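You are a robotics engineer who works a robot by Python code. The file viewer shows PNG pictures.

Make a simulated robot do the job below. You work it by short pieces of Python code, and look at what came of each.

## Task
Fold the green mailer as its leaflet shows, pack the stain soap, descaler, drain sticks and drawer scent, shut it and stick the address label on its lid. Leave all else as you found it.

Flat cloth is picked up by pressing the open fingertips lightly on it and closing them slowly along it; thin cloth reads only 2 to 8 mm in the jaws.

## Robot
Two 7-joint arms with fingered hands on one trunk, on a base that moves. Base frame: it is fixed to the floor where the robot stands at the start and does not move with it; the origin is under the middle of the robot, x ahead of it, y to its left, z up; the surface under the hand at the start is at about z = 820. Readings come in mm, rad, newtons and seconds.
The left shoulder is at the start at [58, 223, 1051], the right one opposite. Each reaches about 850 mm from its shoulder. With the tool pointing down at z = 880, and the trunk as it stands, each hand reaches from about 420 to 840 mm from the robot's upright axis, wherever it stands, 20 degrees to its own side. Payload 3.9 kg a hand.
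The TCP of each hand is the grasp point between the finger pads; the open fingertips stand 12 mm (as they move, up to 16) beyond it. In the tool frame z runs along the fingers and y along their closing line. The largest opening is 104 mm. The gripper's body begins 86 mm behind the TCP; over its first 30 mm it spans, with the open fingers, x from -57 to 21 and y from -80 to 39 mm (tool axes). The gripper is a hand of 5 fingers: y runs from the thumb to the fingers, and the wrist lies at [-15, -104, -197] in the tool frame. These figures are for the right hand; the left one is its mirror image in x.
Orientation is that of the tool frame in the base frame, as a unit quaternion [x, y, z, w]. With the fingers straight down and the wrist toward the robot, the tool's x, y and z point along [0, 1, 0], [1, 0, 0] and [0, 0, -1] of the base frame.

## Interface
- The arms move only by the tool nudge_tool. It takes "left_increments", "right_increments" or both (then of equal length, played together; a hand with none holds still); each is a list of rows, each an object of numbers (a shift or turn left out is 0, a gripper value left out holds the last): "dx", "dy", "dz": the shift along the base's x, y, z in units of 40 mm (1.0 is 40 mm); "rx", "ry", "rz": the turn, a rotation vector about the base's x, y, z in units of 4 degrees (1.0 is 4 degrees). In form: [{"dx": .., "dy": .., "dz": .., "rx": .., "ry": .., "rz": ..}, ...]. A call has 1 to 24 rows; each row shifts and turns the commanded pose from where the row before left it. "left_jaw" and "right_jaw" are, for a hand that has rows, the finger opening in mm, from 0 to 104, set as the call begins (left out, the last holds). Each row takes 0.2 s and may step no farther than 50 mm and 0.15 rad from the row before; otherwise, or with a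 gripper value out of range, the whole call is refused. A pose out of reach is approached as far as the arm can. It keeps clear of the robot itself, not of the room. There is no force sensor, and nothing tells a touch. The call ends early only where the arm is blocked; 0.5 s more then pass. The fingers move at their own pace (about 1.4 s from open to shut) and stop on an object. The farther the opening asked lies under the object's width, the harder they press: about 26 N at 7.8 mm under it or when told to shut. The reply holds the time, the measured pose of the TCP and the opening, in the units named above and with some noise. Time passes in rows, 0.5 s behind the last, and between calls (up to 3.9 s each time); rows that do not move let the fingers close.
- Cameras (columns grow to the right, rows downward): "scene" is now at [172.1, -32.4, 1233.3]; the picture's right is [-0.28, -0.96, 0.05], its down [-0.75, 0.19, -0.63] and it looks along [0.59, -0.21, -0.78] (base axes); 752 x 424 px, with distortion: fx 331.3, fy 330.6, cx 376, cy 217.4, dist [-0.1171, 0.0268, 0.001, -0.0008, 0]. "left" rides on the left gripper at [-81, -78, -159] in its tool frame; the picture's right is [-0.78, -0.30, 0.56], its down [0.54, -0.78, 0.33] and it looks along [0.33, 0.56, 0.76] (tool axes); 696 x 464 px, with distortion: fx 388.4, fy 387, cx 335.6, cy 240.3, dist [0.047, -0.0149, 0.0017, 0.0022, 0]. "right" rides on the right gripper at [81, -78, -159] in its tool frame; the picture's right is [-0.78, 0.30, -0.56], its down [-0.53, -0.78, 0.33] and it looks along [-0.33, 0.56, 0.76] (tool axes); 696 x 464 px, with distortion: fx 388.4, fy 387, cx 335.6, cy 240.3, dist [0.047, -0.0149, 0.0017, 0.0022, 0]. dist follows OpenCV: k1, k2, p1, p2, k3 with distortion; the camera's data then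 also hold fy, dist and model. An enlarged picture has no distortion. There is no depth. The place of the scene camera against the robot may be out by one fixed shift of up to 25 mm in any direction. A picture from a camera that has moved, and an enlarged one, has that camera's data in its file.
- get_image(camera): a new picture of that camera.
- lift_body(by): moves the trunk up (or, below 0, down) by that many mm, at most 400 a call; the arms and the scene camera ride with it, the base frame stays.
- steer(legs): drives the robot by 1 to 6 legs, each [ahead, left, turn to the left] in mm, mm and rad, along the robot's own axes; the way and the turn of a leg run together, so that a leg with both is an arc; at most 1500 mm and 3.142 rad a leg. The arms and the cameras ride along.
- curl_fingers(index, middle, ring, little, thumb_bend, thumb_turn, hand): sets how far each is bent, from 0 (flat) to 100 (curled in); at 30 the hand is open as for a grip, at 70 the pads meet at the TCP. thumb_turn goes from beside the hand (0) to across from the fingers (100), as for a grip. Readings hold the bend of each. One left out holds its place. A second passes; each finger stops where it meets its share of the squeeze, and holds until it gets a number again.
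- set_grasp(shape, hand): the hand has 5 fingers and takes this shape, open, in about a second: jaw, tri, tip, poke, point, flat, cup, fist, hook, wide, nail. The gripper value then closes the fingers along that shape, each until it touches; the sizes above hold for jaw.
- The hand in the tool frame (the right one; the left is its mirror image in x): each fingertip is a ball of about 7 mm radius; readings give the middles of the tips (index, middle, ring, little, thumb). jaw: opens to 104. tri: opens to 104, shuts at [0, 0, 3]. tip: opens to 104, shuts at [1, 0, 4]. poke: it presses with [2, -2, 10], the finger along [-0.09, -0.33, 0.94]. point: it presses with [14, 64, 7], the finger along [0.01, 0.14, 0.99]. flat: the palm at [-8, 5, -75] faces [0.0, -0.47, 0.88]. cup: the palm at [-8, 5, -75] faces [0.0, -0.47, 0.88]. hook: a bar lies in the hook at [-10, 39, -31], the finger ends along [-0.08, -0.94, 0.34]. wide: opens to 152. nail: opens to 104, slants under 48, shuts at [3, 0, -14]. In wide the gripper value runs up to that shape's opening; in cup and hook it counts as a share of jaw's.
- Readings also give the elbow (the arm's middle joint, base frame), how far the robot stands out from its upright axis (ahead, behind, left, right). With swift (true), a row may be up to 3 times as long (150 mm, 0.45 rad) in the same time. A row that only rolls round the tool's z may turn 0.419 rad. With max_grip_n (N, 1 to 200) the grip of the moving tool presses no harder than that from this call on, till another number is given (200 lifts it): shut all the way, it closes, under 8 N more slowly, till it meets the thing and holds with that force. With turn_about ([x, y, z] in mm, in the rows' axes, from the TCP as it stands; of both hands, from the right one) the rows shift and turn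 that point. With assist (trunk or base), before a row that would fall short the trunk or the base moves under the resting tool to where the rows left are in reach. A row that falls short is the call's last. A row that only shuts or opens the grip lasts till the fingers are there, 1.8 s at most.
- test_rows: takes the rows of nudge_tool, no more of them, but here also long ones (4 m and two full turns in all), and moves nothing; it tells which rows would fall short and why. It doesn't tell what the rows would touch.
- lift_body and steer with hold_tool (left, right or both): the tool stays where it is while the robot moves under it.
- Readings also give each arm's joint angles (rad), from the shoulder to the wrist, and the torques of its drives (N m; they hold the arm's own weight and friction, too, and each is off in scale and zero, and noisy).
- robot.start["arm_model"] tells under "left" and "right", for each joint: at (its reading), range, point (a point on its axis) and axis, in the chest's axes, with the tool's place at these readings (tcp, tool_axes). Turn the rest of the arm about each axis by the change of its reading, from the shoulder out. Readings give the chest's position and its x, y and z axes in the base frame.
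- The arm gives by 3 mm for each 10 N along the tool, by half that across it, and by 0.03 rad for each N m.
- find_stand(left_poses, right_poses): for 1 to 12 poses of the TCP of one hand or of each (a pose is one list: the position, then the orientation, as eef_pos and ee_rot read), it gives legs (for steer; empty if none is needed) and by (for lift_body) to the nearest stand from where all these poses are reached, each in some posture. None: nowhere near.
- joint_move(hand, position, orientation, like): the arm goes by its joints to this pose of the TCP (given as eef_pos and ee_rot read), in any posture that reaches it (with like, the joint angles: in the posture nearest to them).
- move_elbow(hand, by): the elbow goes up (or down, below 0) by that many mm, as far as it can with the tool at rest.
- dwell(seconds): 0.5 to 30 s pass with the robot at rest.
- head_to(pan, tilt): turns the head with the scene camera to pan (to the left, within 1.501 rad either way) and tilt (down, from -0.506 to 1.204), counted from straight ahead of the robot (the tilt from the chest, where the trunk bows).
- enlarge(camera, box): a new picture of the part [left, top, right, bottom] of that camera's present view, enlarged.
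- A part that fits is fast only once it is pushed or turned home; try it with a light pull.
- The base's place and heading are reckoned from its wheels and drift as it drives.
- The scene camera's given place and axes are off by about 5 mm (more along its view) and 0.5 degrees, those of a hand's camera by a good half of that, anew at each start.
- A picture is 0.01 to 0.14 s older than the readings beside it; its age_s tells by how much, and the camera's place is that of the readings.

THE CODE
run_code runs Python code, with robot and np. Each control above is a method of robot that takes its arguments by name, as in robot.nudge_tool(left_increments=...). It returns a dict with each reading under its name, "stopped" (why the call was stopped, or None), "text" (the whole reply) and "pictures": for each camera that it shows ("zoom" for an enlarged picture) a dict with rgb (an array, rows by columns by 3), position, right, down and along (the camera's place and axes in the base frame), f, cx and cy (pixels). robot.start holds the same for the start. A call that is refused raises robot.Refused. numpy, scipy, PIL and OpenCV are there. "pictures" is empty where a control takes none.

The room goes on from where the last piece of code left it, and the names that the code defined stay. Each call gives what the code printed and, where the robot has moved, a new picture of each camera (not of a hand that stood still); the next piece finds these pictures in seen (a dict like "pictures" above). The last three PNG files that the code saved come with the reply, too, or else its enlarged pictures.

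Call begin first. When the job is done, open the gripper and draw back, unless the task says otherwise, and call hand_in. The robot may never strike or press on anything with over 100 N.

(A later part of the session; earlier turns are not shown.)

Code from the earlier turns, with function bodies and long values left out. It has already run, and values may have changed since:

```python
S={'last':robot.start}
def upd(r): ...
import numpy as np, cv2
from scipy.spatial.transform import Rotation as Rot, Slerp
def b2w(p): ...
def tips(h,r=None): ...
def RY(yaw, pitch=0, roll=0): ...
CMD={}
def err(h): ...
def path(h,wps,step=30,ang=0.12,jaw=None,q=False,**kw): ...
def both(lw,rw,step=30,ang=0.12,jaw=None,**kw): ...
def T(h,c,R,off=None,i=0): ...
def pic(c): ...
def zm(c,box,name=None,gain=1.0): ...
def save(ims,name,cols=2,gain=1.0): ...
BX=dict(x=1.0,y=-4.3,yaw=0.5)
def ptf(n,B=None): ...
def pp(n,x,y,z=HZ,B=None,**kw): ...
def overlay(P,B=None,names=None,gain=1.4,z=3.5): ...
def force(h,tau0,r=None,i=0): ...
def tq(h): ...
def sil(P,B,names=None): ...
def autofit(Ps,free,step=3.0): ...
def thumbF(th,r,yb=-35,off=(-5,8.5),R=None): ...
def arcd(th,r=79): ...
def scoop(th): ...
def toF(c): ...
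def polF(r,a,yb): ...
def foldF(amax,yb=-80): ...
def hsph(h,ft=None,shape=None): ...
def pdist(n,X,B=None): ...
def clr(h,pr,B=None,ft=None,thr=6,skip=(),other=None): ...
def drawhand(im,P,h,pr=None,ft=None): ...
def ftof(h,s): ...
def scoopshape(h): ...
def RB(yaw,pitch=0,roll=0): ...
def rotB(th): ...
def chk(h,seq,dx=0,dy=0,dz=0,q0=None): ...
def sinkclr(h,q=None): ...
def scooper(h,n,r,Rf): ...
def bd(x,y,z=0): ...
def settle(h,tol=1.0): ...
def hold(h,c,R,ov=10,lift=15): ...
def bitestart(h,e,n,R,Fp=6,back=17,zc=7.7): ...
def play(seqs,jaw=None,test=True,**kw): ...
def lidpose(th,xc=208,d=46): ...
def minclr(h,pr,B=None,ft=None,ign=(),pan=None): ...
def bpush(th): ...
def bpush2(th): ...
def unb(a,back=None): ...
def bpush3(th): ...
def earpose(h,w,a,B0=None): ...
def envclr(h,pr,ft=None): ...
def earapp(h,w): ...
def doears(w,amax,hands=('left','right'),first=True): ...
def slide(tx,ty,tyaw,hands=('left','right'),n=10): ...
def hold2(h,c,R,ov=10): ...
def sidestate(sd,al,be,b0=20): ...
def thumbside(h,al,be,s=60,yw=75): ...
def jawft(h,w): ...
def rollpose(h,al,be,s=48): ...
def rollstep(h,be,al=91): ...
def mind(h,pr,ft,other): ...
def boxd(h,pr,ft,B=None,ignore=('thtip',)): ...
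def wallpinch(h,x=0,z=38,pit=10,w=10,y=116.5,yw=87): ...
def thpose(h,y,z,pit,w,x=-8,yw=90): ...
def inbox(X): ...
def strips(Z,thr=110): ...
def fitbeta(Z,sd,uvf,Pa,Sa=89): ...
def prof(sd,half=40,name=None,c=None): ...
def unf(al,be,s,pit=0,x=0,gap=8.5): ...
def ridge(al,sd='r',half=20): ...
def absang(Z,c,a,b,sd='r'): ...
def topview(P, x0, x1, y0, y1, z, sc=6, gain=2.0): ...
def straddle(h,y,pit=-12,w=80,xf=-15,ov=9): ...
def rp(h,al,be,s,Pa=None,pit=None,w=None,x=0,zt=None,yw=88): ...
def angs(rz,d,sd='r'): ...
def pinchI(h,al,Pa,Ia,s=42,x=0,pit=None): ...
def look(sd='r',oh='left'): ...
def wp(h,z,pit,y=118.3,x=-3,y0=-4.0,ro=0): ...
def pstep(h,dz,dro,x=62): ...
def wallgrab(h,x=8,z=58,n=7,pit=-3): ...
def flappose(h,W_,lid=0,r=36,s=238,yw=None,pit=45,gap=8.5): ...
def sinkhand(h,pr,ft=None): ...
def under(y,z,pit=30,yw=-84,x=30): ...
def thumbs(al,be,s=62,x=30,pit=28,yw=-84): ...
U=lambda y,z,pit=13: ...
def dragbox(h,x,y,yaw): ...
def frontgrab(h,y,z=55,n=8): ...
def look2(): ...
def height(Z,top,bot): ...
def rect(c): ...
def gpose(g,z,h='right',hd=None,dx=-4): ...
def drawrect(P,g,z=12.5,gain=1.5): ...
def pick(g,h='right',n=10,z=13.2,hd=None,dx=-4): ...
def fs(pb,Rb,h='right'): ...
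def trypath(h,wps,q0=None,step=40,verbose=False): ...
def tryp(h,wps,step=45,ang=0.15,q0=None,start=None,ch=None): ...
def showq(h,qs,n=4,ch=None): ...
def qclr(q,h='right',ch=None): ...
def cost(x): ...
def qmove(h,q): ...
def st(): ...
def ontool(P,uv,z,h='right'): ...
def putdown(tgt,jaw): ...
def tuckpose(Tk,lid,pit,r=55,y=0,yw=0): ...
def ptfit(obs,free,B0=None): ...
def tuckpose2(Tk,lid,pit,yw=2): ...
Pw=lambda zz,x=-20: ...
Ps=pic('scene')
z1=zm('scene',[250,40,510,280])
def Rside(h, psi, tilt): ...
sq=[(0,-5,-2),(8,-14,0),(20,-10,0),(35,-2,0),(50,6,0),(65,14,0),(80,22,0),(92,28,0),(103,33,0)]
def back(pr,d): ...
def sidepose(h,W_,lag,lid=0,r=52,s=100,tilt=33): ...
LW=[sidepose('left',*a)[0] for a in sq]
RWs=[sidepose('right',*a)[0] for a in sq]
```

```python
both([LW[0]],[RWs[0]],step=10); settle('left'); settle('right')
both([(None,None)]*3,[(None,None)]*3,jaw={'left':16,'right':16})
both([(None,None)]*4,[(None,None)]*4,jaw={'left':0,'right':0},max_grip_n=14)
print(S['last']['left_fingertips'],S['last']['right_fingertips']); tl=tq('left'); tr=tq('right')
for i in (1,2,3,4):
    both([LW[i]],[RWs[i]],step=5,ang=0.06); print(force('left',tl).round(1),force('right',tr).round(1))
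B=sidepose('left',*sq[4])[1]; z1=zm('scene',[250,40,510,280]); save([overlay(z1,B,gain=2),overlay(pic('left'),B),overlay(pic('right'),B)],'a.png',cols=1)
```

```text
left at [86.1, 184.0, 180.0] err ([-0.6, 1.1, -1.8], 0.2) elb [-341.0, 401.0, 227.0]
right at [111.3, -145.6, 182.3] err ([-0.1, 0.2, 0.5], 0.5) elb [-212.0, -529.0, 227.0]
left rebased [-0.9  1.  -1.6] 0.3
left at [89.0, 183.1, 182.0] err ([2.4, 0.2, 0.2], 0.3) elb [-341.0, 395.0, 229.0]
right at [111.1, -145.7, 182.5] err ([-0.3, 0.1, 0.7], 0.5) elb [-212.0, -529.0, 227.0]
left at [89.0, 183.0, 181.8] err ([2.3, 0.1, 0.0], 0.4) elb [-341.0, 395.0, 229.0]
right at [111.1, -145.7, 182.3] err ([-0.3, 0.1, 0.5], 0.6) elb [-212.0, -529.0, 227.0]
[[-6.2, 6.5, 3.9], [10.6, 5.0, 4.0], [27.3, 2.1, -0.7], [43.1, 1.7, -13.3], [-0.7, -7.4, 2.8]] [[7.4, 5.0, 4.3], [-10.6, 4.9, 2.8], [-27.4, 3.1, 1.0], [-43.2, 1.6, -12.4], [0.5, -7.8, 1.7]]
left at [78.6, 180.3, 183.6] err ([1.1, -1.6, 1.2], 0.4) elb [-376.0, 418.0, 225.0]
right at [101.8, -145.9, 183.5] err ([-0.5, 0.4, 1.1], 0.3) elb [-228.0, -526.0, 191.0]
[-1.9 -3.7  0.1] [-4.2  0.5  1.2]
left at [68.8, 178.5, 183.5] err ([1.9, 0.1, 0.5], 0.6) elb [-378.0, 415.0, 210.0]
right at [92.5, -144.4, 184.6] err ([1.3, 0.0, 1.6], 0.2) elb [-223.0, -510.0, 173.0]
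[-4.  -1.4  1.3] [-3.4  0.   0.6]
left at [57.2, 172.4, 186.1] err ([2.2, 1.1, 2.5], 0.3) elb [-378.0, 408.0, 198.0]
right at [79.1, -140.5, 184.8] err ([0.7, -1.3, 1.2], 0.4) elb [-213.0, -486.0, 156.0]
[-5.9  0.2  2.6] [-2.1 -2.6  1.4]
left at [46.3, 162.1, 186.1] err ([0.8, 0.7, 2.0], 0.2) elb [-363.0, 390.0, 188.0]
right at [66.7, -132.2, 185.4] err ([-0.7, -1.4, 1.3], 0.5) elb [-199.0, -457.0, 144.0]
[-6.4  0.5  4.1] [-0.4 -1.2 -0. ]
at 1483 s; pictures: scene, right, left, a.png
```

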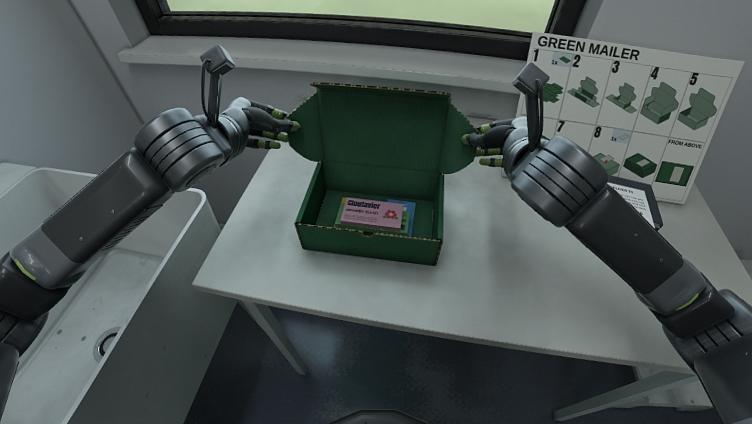

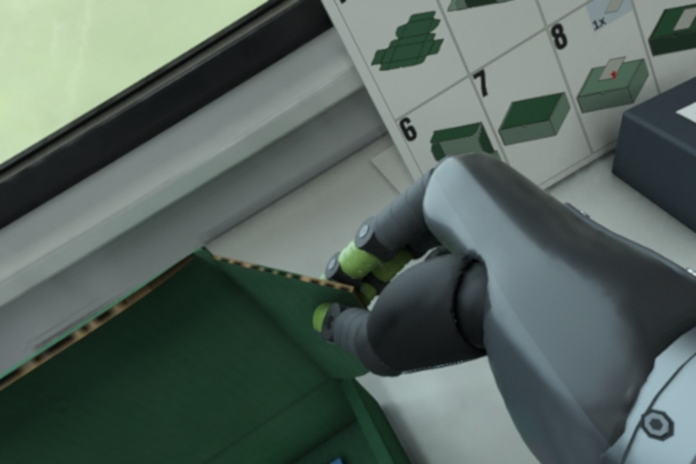

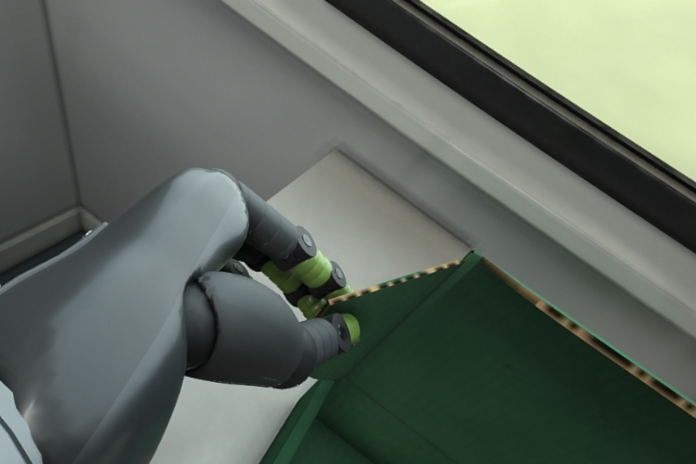

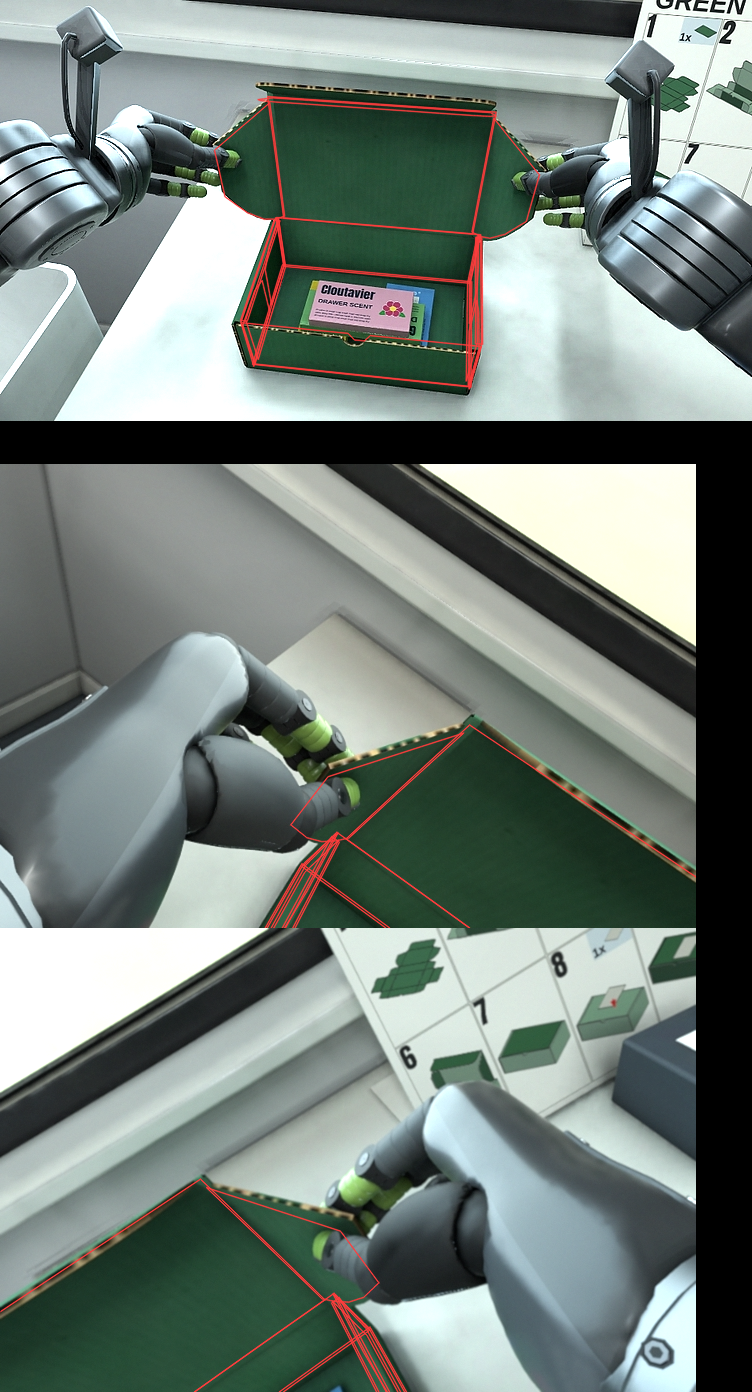

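```python
upd(robot.move_elbow(hand='right',by=90)); upd(robot.move_elbow(hand='left',by=50))
print(b2w(S['last']['right_elbow']).round(),b2w(S['last']['left_elbow']).round(),S['last']['right_joint angles'],err('right'),err('left'))
BX['x']-=5
sq2=[(65,14,0),(80,22,0),(92,27,0),(104,31,0)]
for a in sq2:
    (l,B),(r_,_)=sidepose('left',*a),sidepose('right',*a)
    both([l],[r_],step=5,ang=0.06)
    if b2w(S['last']['right_elbow'])[2]<130: break
z1=zm('scene',[250,40,510,280]); save([overlay(z1,B,gain=2),overlay(pic('left'),B),overlay(pic('right'),B)],'a.png',cols=1)
```

```text
[-176. -491.  231.] [-358.  414.  238.] [1.159, 0.841, -1.199, 2.204, 0.278, -1.436, 2.531] ([0.4, 1.0, 1.4], 0.6) ([1.2, 0.3, 1.5], 0.2)
left at [35.3, 150.7, 186.0] err ([1.6, 1.3, 1.6], 0.4) elb [-344.0, 405.0, 225.0]
right at [54.3, -121.1, 186.2] err ([0.3, -1.2, 1.8], 0.4) elb [-155.0, -464.0, 221.0]
left at [32.2, 137.2, 186.2] err ([2.0, 1.1, 1.7], 0.4) elb [-318.0, 382.0, 216.0]
right at [49.4, -109.4, 185.2] err ([0.9, -2.1, 0.7], 0.8) elb [-143.0, -427.0, 212.0]
left at [29.4, 127.3, 185.8] err ([-0.6, 2.2, 1.4], 0.5) elb [-298.0, 361.0, 210.0]
right at [47.2, -99.1, 184.9] err ([0.6, -2.7, 0.5], 0.9) elb [-136.0, -388.0, 195.0]
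left at [32.9, 116.8, 186.2] err ([1.0, 2.7, 2.0], 1.1) elb [-274.0, 327.0, 195.0]
right at [46.2, -87.8, 185.0] err ([-0.7, -2.5, 0.8], 1.2) elb [-214.0, -270.0, 82.0]
at 1490 s; pictures: scene, right, left, a.png
```

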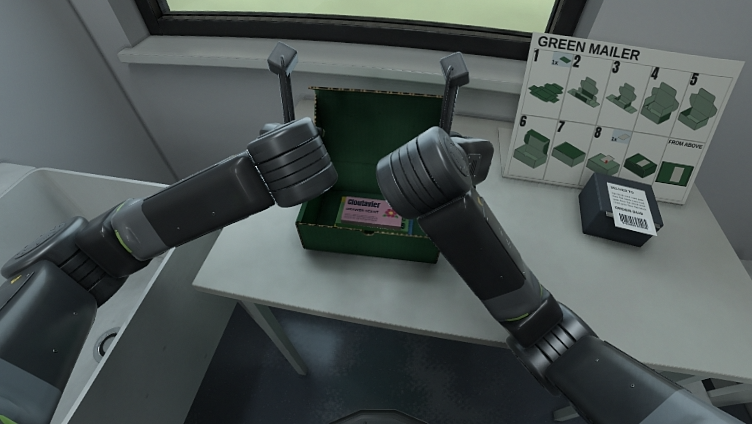

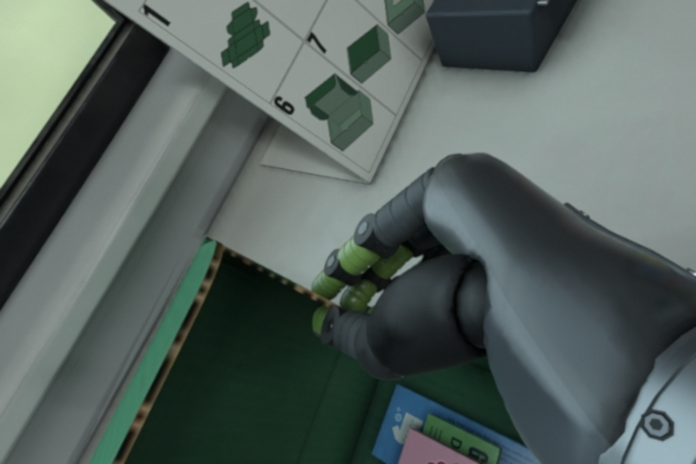

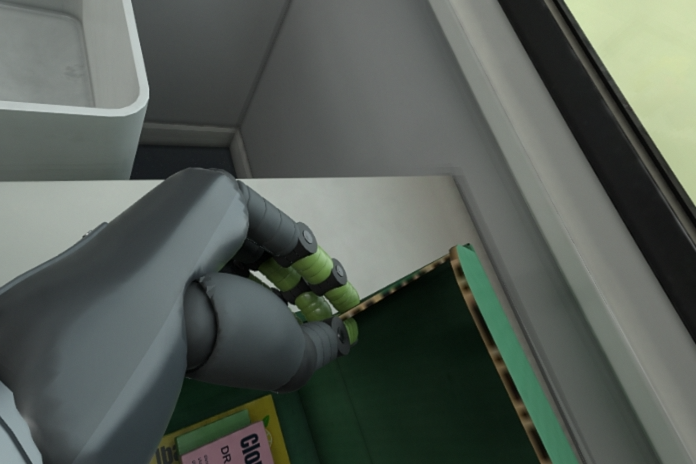

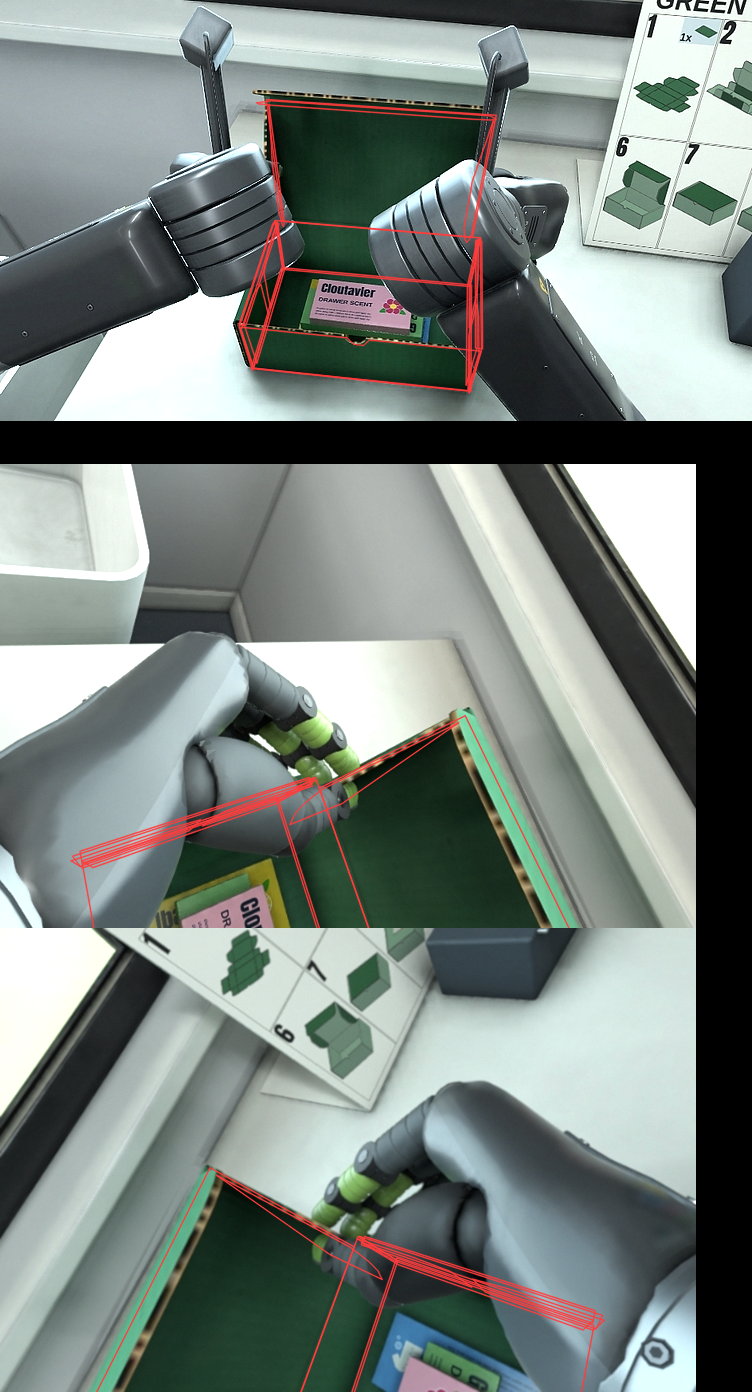

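```python
upd(robot.move_elbow(hand='right',by=90)); print(b2w(S['last']['right_elbow']).round(),S['last']['right_joint angles'])
(l,B),(r_,_)=sidepose('left',115,42,0),sidepose('right',115,42,0)
both([l],[r_],step=4,ang=0.06)
ims=[overlay(pic('left'),dict(B,Wl=105,Wr=105)),overlay(pic('right'),dict(B,Wl=105,Wr=105))]
for a in [(92,30,0),(72,22,0)]:
    (l,B),(r_,_)=sidepose('left',*a),sidepose('right',*a); both([l],[r_],step=7,ang=0.08)
both([(None,None)]*4,[(None,None)]*4,jaw={'left':36,'right':36},max_grip_n=200)
both([back(l,50)],[back(r_,50)],step=12)
(l2,B),(r2,_)=sidepose('left',20,0,0),sidepose('right',20,0,0)
l2=(np.array([-10,235,230.]),l2[1]); r2=(np.array([15,-205,230.]),r2[1])
both([l2],[r2],step=25)
BX.update(Wl=68,Wr=68); z1=zm('scene',[250,40,510,280]); save(ims+[overlay(z1,gain=2)],'a.png',cols=1)
```

```text
[-214. -270.   82.] [0.707, 0.056, -0.719, 2.035, -0.513, -2.018, 2.327]
left at [36.9, 110.6, 184.4] err ([1.1, 5.6, 0.7], 1.9) elb [-278.0, 309.0, 169.0]
right at [50.2, -79.1, 184.1] err ([0.8, -3.4, 0.4], 2.1) elb [-222.0, -258.0, 77.0]
left at [29.3, 127.0, 186.4] err ([-0.8, 1.9, 2.1], 1.0) elb [-313.0, 348.0, 172.0]
right at [47.5, -96.9, 185.9] err ([0.8, -0.4, 1.6], 0.8) elb [-220.0, -304.0, 72.0]
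left at [33.1, 144.3, 187.1] err ([1.3, 0.8, 2.7], 0.5) elb [-346.0, 383.0, 189.0]
right at [53.3, -114.5, 185.2] err ([2.0, -0.2, 0.8], 0.6) elb [-225.0, -360.0, 73.0]
left at [33.0, 144.0, 186.7] err ([1.2, 0.6, 2.3], 0.2) elb [-346.0, 383.0, 189.0]
right at [53.0, -115.8, 185.4] err ([1.8, -1.5, 1.0], 0.2) elb [-228.0, -359.0, 75.0]
left at [-0.2, 171.9, 211.3] err ([1.3, 1.0, 1.7], 0.2) elb [-379.0, 412.0, 208.0]
right at [23.6, -147.2, 209.5] err ([1.2, -0.8, -0.1], 0.2) elb [-230.0, -374.0, 77.0]
left at [-9.1, 233.9, 230.7] err ([0.9, -1.1, 0.7], 0.2) elb [-457.0, 452.0, 266.0]
right at [15.0, -204.5, 230.7] err ([0.0, 0.5, 0.7], 0.4) elb [-281.0, -503.0, 113.0]
at 1501 s; pictures: scene, right, left, a.png
```

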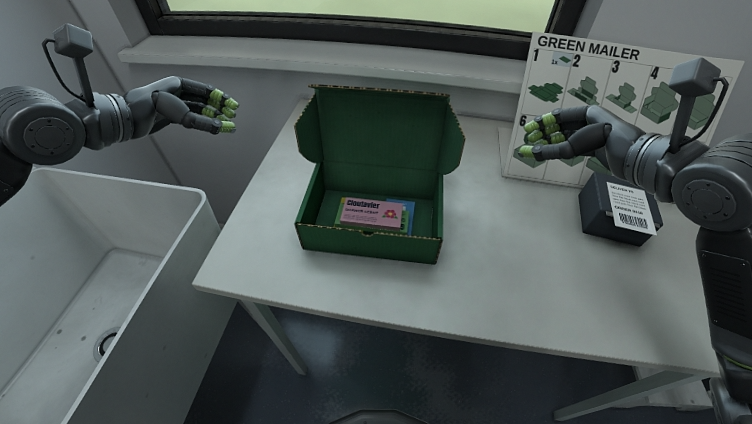

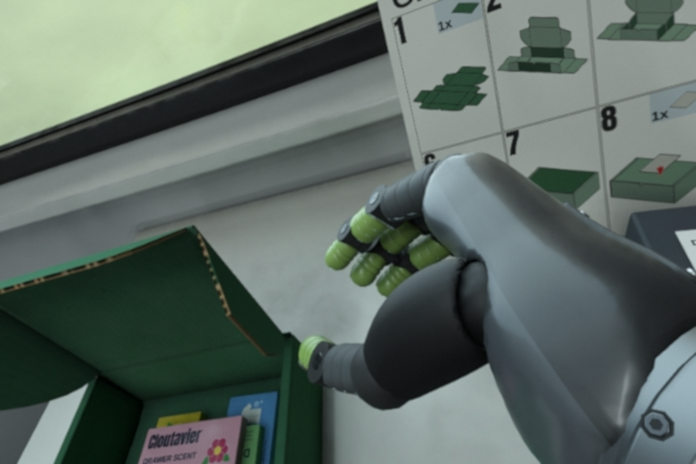

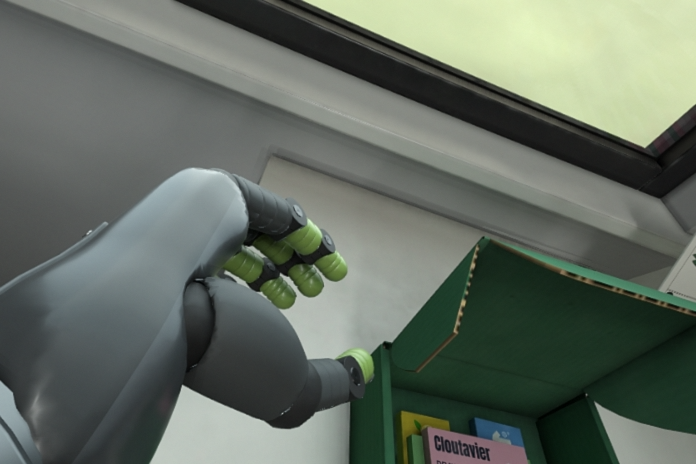

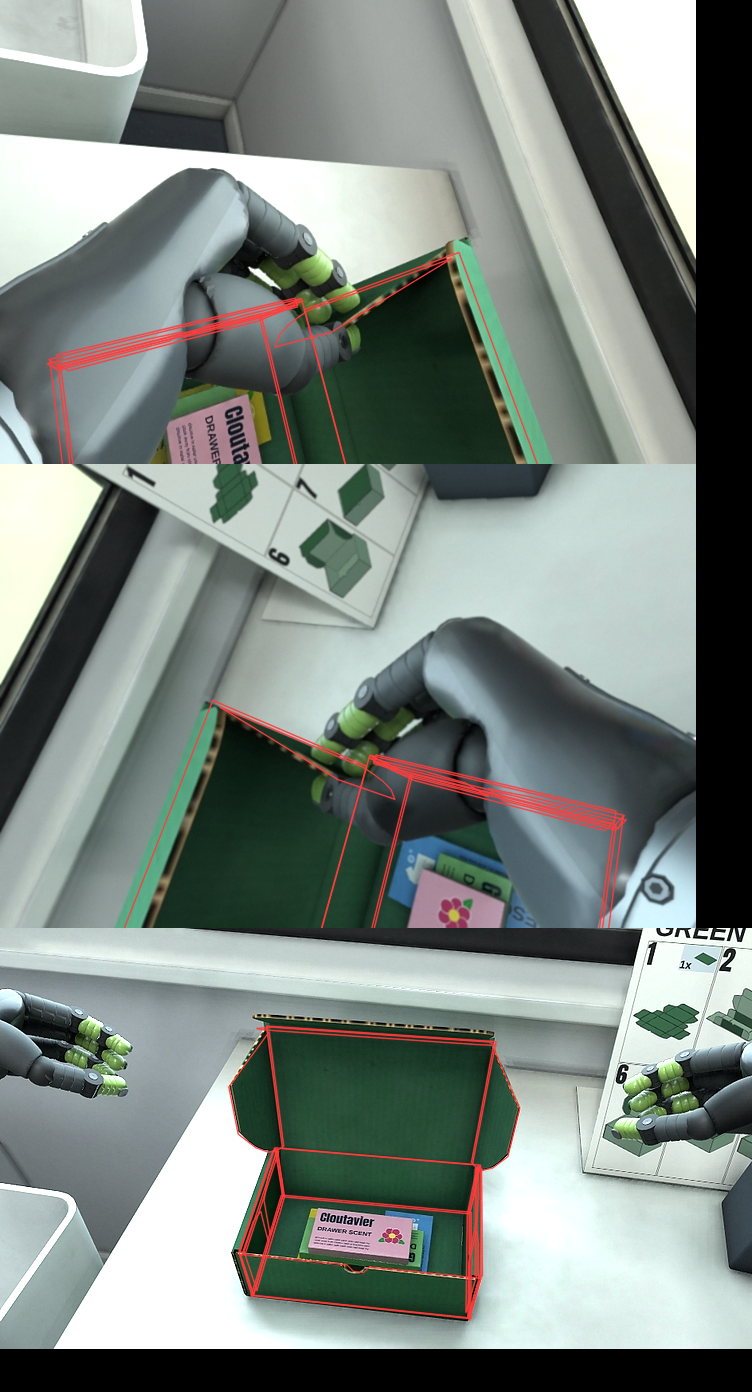

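```python
upd(robot.move_elbow(hand='right',by=130)); print(b2w(S['last']['right_elbow']).round(),S['last']['right_joint angles'])
BX['tuck']=61
Ps=pic('scene'); autofit([Ps],['x','y','yaw','lid','Wl','Wr'])
z1=zm('scene',[250,40,510,280]); save([overlay(z1,gain=2),overlay(pic('left')),overlay(pic('right'))],'a.png',cols=1)
def sqpose(h,W_,lid,r=43,s=108,tilt=38,gap=8.0,psi=-88):
    sg=1 if h=='left' else -1; B=dict(BX,lid=lid,Wl=W_,Wr=W_)
    R=Rside(h,psi,tilt); c=pp('W'+h[0],155+s,sg*(110.2+r),0.5-gap+1,B)
    return T(h,c,R,[-6*sg,7,4]),B
for a in [(60,0),(80,0),(100,0),(100,15),(100,30),(100,45),(98,55),(97,62)]:
    (l,B),(r_,_)=sqpose('left',*a),sqpose('right',*a)
    print(a,l[0].round(),r_[0].round(),clr('left',l,B,ft=jawft('left',0),thr=8,other=r_))
```

```text
[-290. -589.  239.] [0.607, 1.229, -0.438, 2.307, 0.85, -0.888, 1.827]
fit {'x': 2.8, 'y': 15.1, 'yaw': 3.9, 'lid': -4.0, 'Wl': 73.6, 'Wr': 67.3} 742
(60, 0) [ 41. 164. 188.] [  60. -127.  188.] Wl:thtip-5,th-3,f0tip+0
(80, 0) [ 34. 150. 188.] [  52. -115.  188.] Wl:f0tip-0,thtip+0,th+6
(100, 0) [ 32. 135. 189.] [  48. -100.  189.] Wl:f0tip-0,thtip+5
(100, 15) [  4. 133. 175.] [  20. -102.  175.] Wl:f0tip+0,thtip+6,f0+8
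(100, 30) [-19. 132. 155.] [  -3. -103.  155.] Wl:f0tip+0,thtip+6,f0+8
(100, 45) [-35. 130. 130.] [ -19. -104.  130.] Wl:f0tip-0,thtip+5,f0+8
(98, 55) [-43. 131. 111.] [ -27. -106.  111.] Wl:f0tip+0,thtip+5
(97, 62) [-46. 132.  97.] [ -30. -107.   97.] Fel:f1tip+1,thtip+8 Sl:f1tip-3,thtip+4,f2tip+8 Pl:f1tip-3,thtip+4 Il:f1tip+3,thtip+4 Wl:f0tip+0,thtip+4
at 1502 s; pictures: scene, a.png
```

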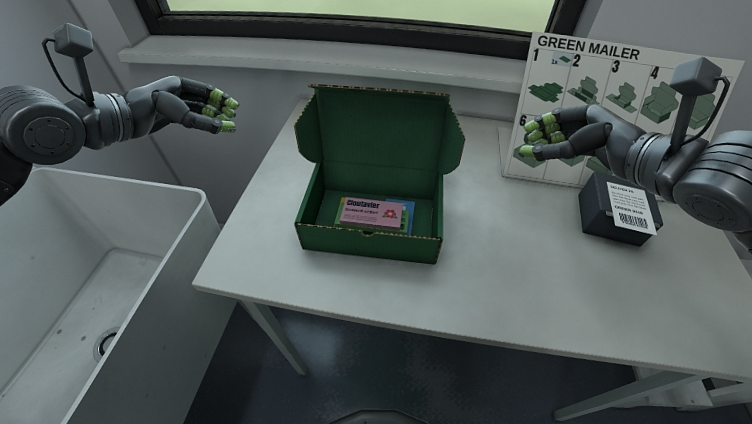

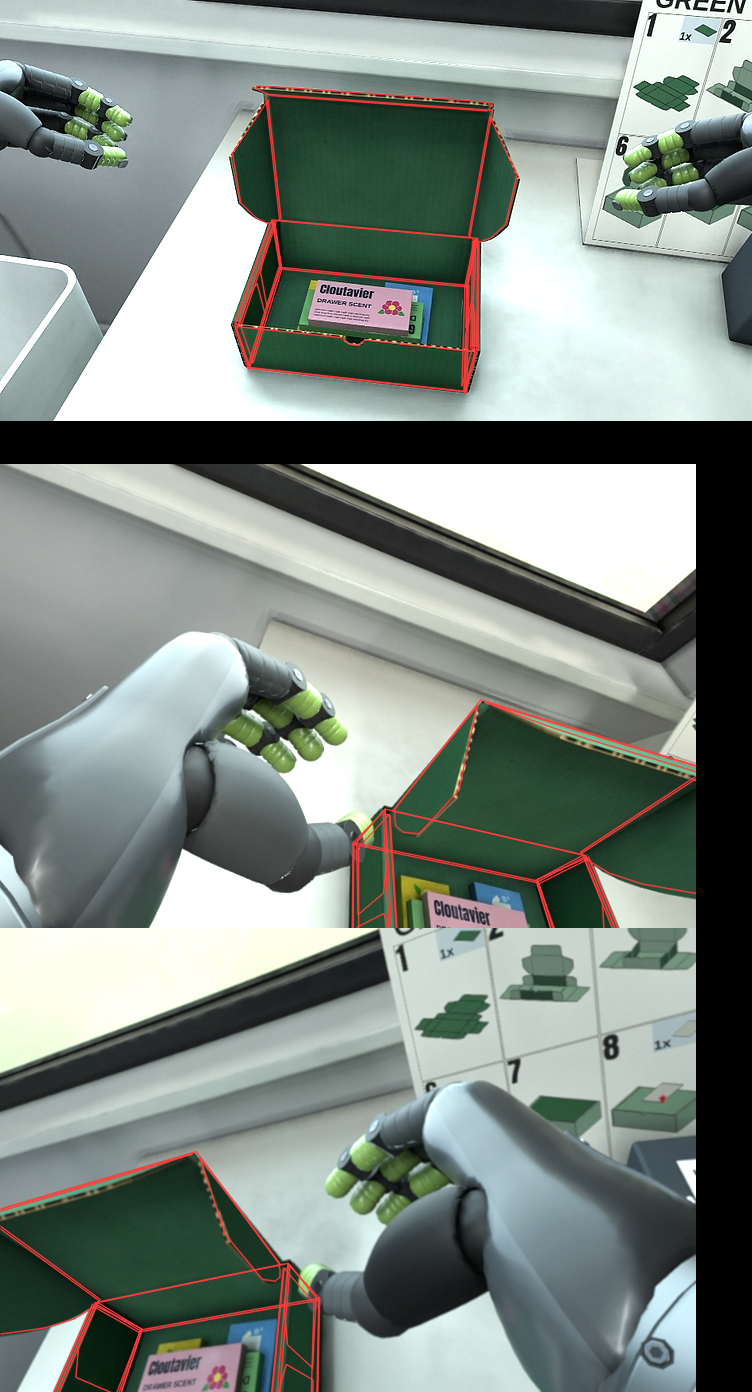

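```python
l,r_=sqpose('left',70,-4)[0],sqpose('right',66,-4)[0]
lp=(l[0]+bd(0,22,0) if False else l[0]+np.array([0,22,0]),l[1]); rp_=(r_[0]+np.array([0,-22,0]),r_[1])
LS=[sqpose('left',*a)[0] for a in [(100,-4),(100,15),(100,30),(100,45),(98,58)]]; RS=[sqpose('right',*a)[0] for a in [(100,-4),(100,15),(100,30),(100,45),(98,58)]]
tryp('left',[lp]+LS,step=50,ang=0.3); tryp('right',[rp_]+RS,step=50,ang=0.3)
both([(lp[0]+[-10,25,15],lp[1]),lp],[(rp_[0]+[-10,-25,15],rp_[1]),rp_],jaw={'left':0,'right':0},step=15)
settle('left'); settle('right')
both([l,sqpose('left',85,-4)[0],LS[0]],[r_,sqpose('right',85,-4)[0],RS[0]],step=6)
print(tips('left')[[0,4]].round(1),tips('right')[[0,4]].round(1))
B=sqpose('left',100,-4)[1]; z1=zm('scene',[250,40,510,280]); save([overlay(z1,B,gain=2),overlay(pic('left'),B),overlay(pic('right'),B)],'a.png',cols=1)
```

```text
0 [ 17. 207. 210.] e0.0 m0.72 [ 1.02  1.05 -0.83  1.77  1.54 -0.74  0.92] elb [-408.  437.  244.] wr [-128.  343.  312.]
3 [  4. 133. 175.] e0.0 m0.67 [ 0.99  0.93 -0.87  1.82  1.47 -0.77  0.88] elb [-381.  418.  219.] wr [-117.  286.  285.]
6 [-44. 131. 105.] e0.0 m0.54 [ 0.76  1.04 -0.87  1.94  1.39 -0.59  0.87] elb [-431.  429.  204.] wr [-165.  284.  215.]
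0 [  40. -175.  210.] e0.0 m0.35 [ 0.73  1.08 -0.57  2.13  0.99 -0.86  1.53] elb [-258. -560.  218.] wr [ -84. -331.  312.]
3 [  20. -102.  175.] e0.0 m0.39 [ 0.8   0.9  -0.72  2.1   0.92 -0.9   1.45] elb [-224. -517.  187.] wr [ -79. -270.  285.]
6 [ -28. -107.  105.] e0.0 m0.28 [ 0.52  0.94 -0.69  2.21  0.69 -0.78  1.52] elb [-273. -534.  158.] wr [-127. -275.  215.]
left at [45.2, 180.5, 191.5] err ([1.0, 0.8, 1.4], 0.1) elb [-361.0, 412.0, 234.0]
right at [66.7, -145.2, 191.4] err ([1.7, -0.2, 1.6], 0.3) elb [-223.0, -526.0, 202.0]
left rebased [1.  0.9 1.5] 0.1
right rebased [ 1.7 -0.2  1.6] 0.1
left at [39.7, 135.1, 190.5] err ([0.3, -0.5, -0.4], 0.1) elb [-350.0, 407.0, 228.0]
right at [54.2, -101.1, 191.6] err ([-1.2, -1.8, 0.7], 0.1) elb [-202.0, -500.0, 186.0]
[[ 44.1 128.  193.1]
 [ 39.9 134.6 188.8]] [[  56.8  -94.4  193.7]
 [  55.2 -102.3  190.5]]
at 1510 s; pictures: scene, right, left, a.png
```

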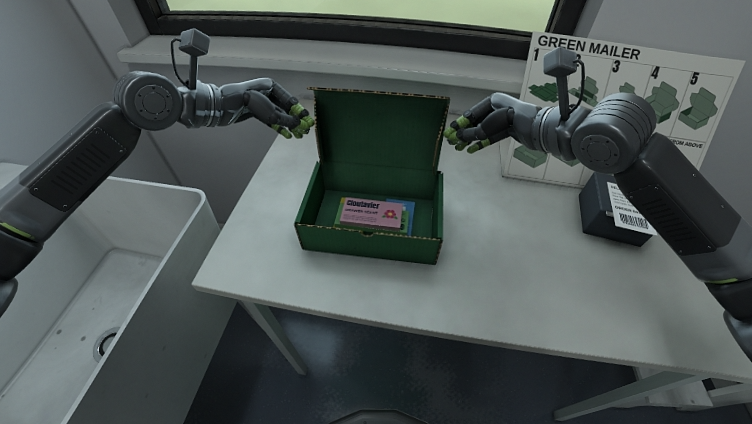

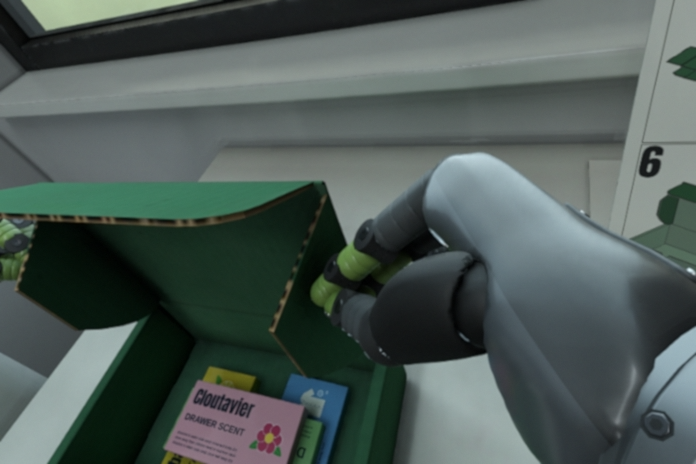

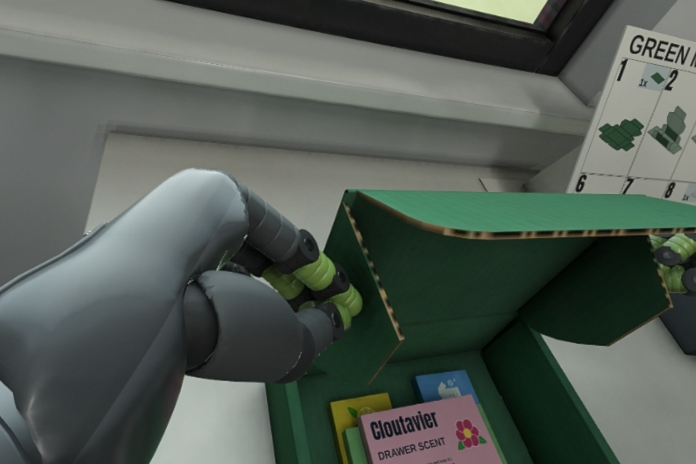

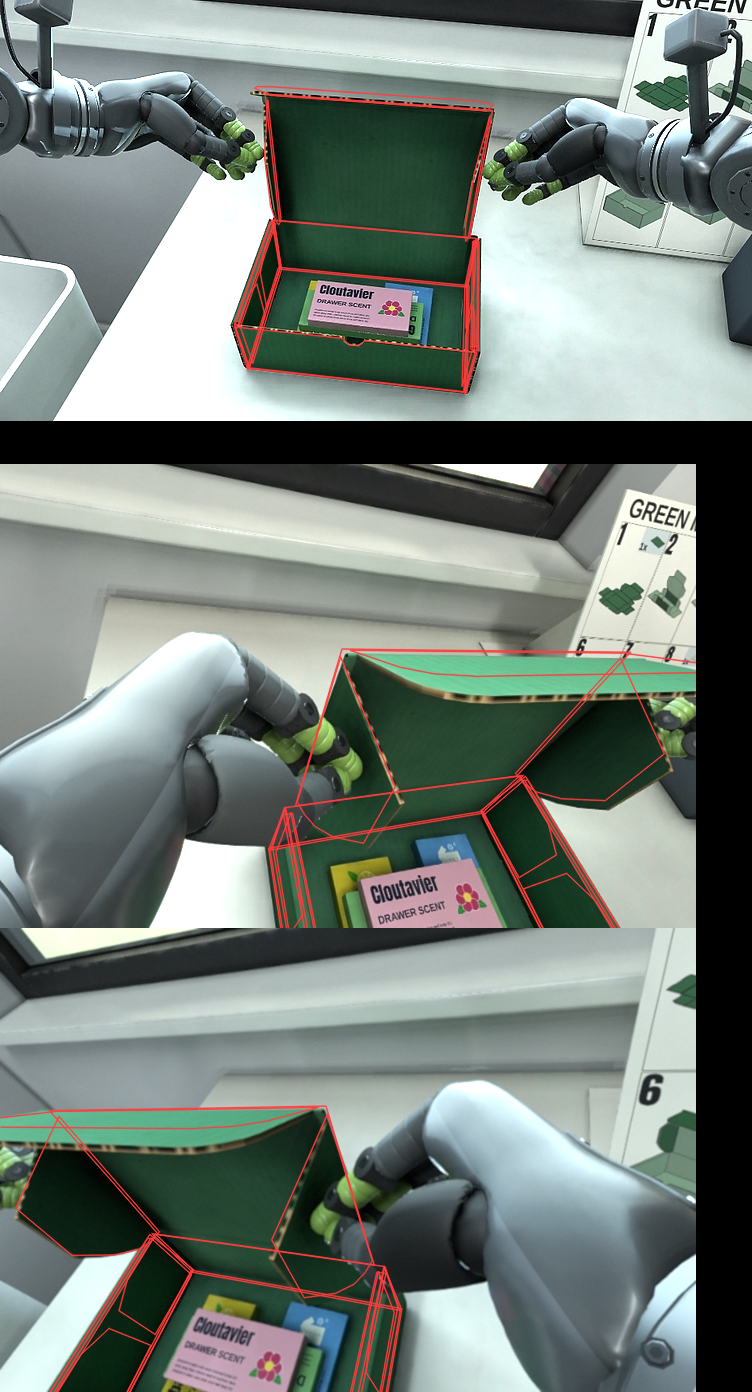

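```python
BX['tuck']=65
def arc(ls,W_=100):
    both([sqpose('left',W_,a)[0] for a in ls],[sqpose('right',W_,a)[0] for a in ls],step=6)
arc([4,12,19,26,33])
B=sqpose('left',100,35)[1]; z1=zm('scene',[250,70,510,280]); save([overlay(z1,B,gain=2),overlay(pic('left'),B),overlay(pic('right'),B)],'a.png',cols=1)
```

```text
left at [-21.4, 130.8, 151.0] err ([1.0, -0.6, 0.5], 0.2) elb [-408.0, 428.0, 220.0]
right at [-7.3, -103.0, 150.7] err ([-0.9, 0.5, 0.2], 0.1) elb [-242.0, -527.0, 172.0]
at 1513 s; pictures: scene, right, left, a.png
```

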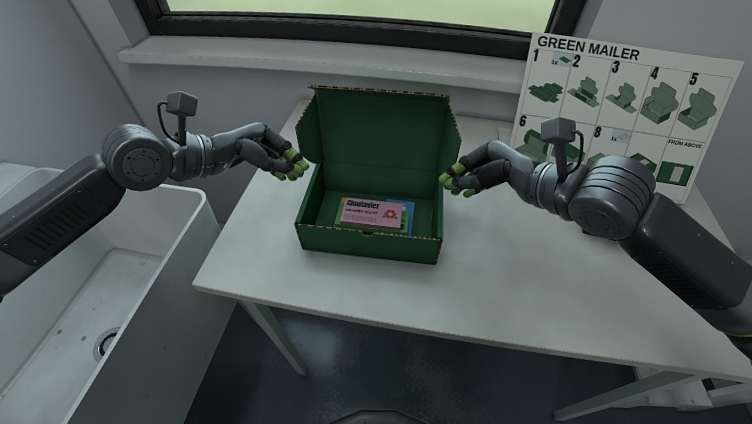

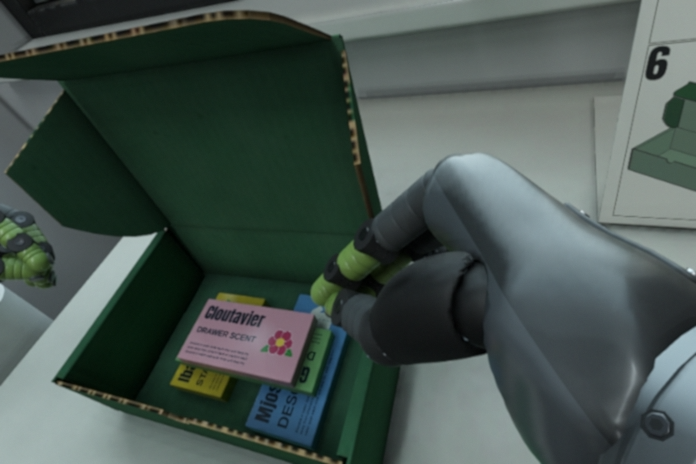

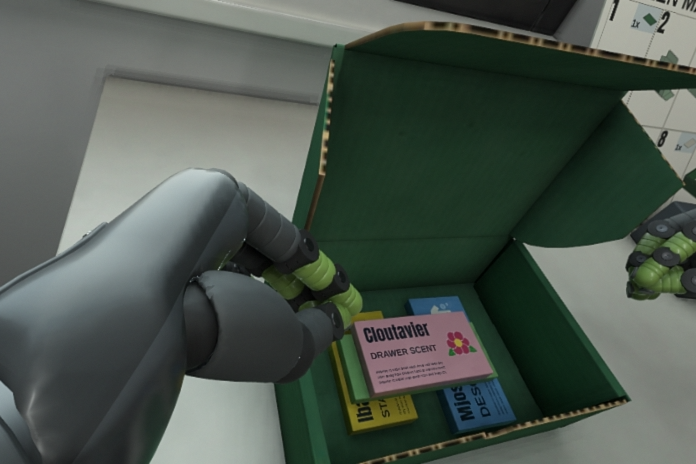

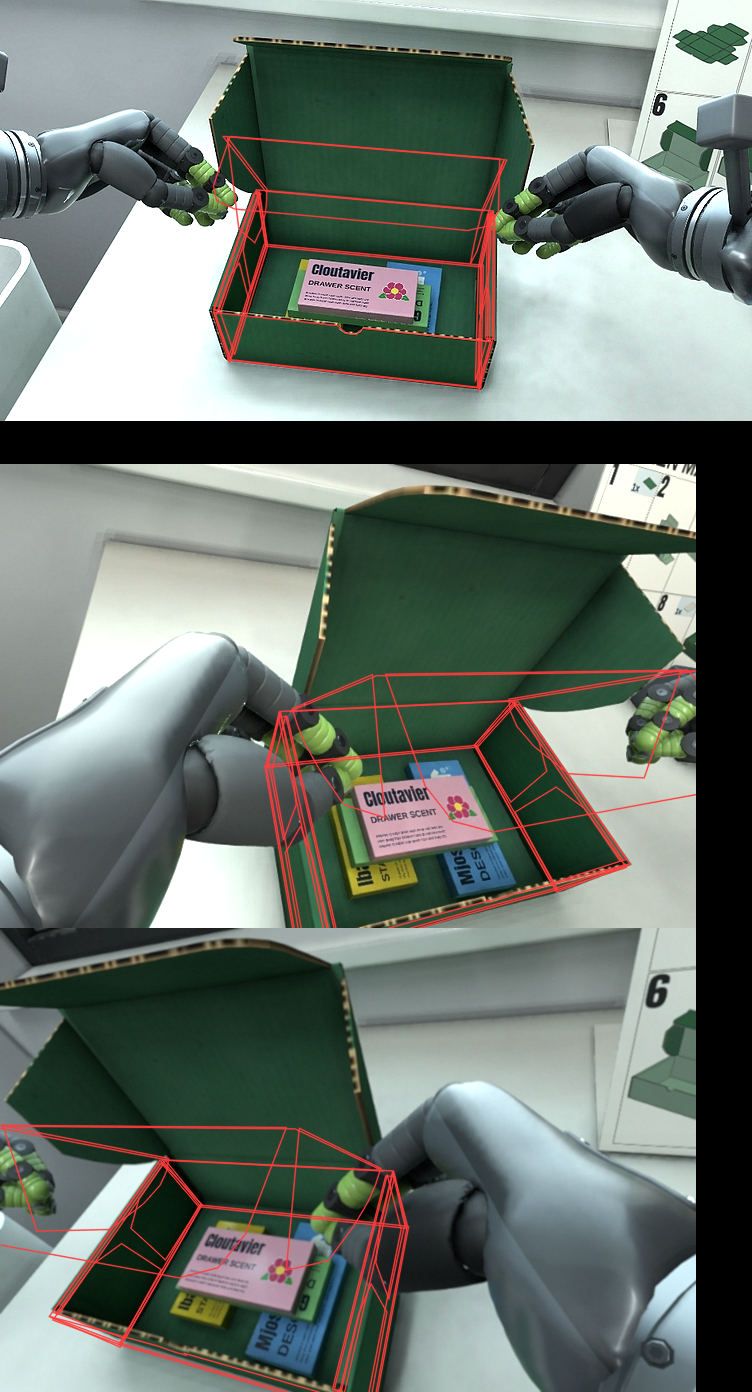

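```python
pl,Rl=CMD['left']; pr_,Rr=CMD['right']
both([(pl+[-10,65,15],Rl)],[(pr_+[-5,-65,15],Rr)],step=15,jaw={'left':52,'right':52})
Ps=pic('scene'); autofit([Ps],['x','y','yaw','lid','Wl','Wr'])
ftl=np.array(S['last']['left_fingertips']); ftr=np.array(S['last']['right_fingertips']); print(ftl,ftr)
def vpose(h,W_,lid,r=48,s=103,tilt=38,psi=-110,gap=6.0,dx=0):
    sg=1 if h=='left' else -1; B=dict(BX,lid=lid,Wl=W_,Wr=W_); ft=jawft(h,52)
    yax=Rot.from_euler('z',BX['yaw'],degrees=True).apply([0,1,0])
    R=Rot.from_rotvec(-yax*np.radians(lid-3.5))*Rside(h,psi,tilt)
    c=pp('W'+h[0],155+s,sg*(110.2+r),0.5-gap,B)
    return T(h,c,R,ft[4]),B
def inpanel(n,X,B):
    Rt,tt=ptf(n,B); return ((np.atleast_2d(X)-tt)@Rt)
for r in (42,46,50):
  for psi in (-105,-112):
    l,B=vpose('left',98,-4,r=r,psi=psi); X=l[0]+l[1].apply(jawft('left',52))
    print(r,psi,(inpanel('lid',X,B)-[155,0,0]).round().tolist()[:3],clr('left',l,B,ft=jawft('left',52),thr=8))
```

```text
left at [-32.4, 196.4, 165.7] err ([0.1, 0.1, 0.2], 0.1) elb [-439.0, 444.0, 242.0]
right at [-11.6, -169.5, 165.6] err ([-0.1, -1.0, 0.1], 0.1) elb [-285.0, -581.0, 227.0]
fit {'x': 1.9, 'y': 15.0, 'yaw': 3.9, 'lid': -4.2, 'Wl': 74.7, 'Wr': 73.0} 1073
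[[ -6.2  33.1   4.1]
 [ 11.4  32.5   3.9]
 [ 27.6  33.7  -0.2]
 [ 42.3  36.5 -11.9]
 [ -0.2 -33.9   3. ]] [[  5.9  32.6   3.2]
 [-10.8  33.3   3.2]
 [-27.1  33.5   0. ]
 [-42.4  34.6 -12.2]
 [  0.5 -34.2   3.3]]
42 -105 [[107.0, 90.0, -19.0], [93.0, 100.0, -22.0], [83.0, 112.0, -26.0]] Wl:thtip-2
42 -112 [[107.0, 83.0, -16.0], [93.0, 92.0, -20.0], [83.0, 104.0, -25.0]] Wl:thtip-2
46 -105 [[107.0, 90.0, -15.0], [93.0, 99.0, -18.0], [83.0, 112.0, -22.0]] Wl:thtip-2
46 -112 [[107.0, 82.0, -12.0], [93.0, 91.0, -16.0], [83.0, 103.0, -22.0]] lid:f0tip+5 Wl:thtip-2
50 -105 [[107.0, 89.0, -11.0], [93.0, 99.0, -14.0], [83.0, 111.0, -18.0]] lid:f0tip+4,f1tip+7 Wl:thtip-2
50 -112 [[107.0, 81.0, -8.0], [93.0, 91.0, -12.0], [83.0, 103.0, -18.0]] lid:f0tip+1,f1tip+5 Wl:thtip-2
at 1515 s; pictures: scene, right, left
```

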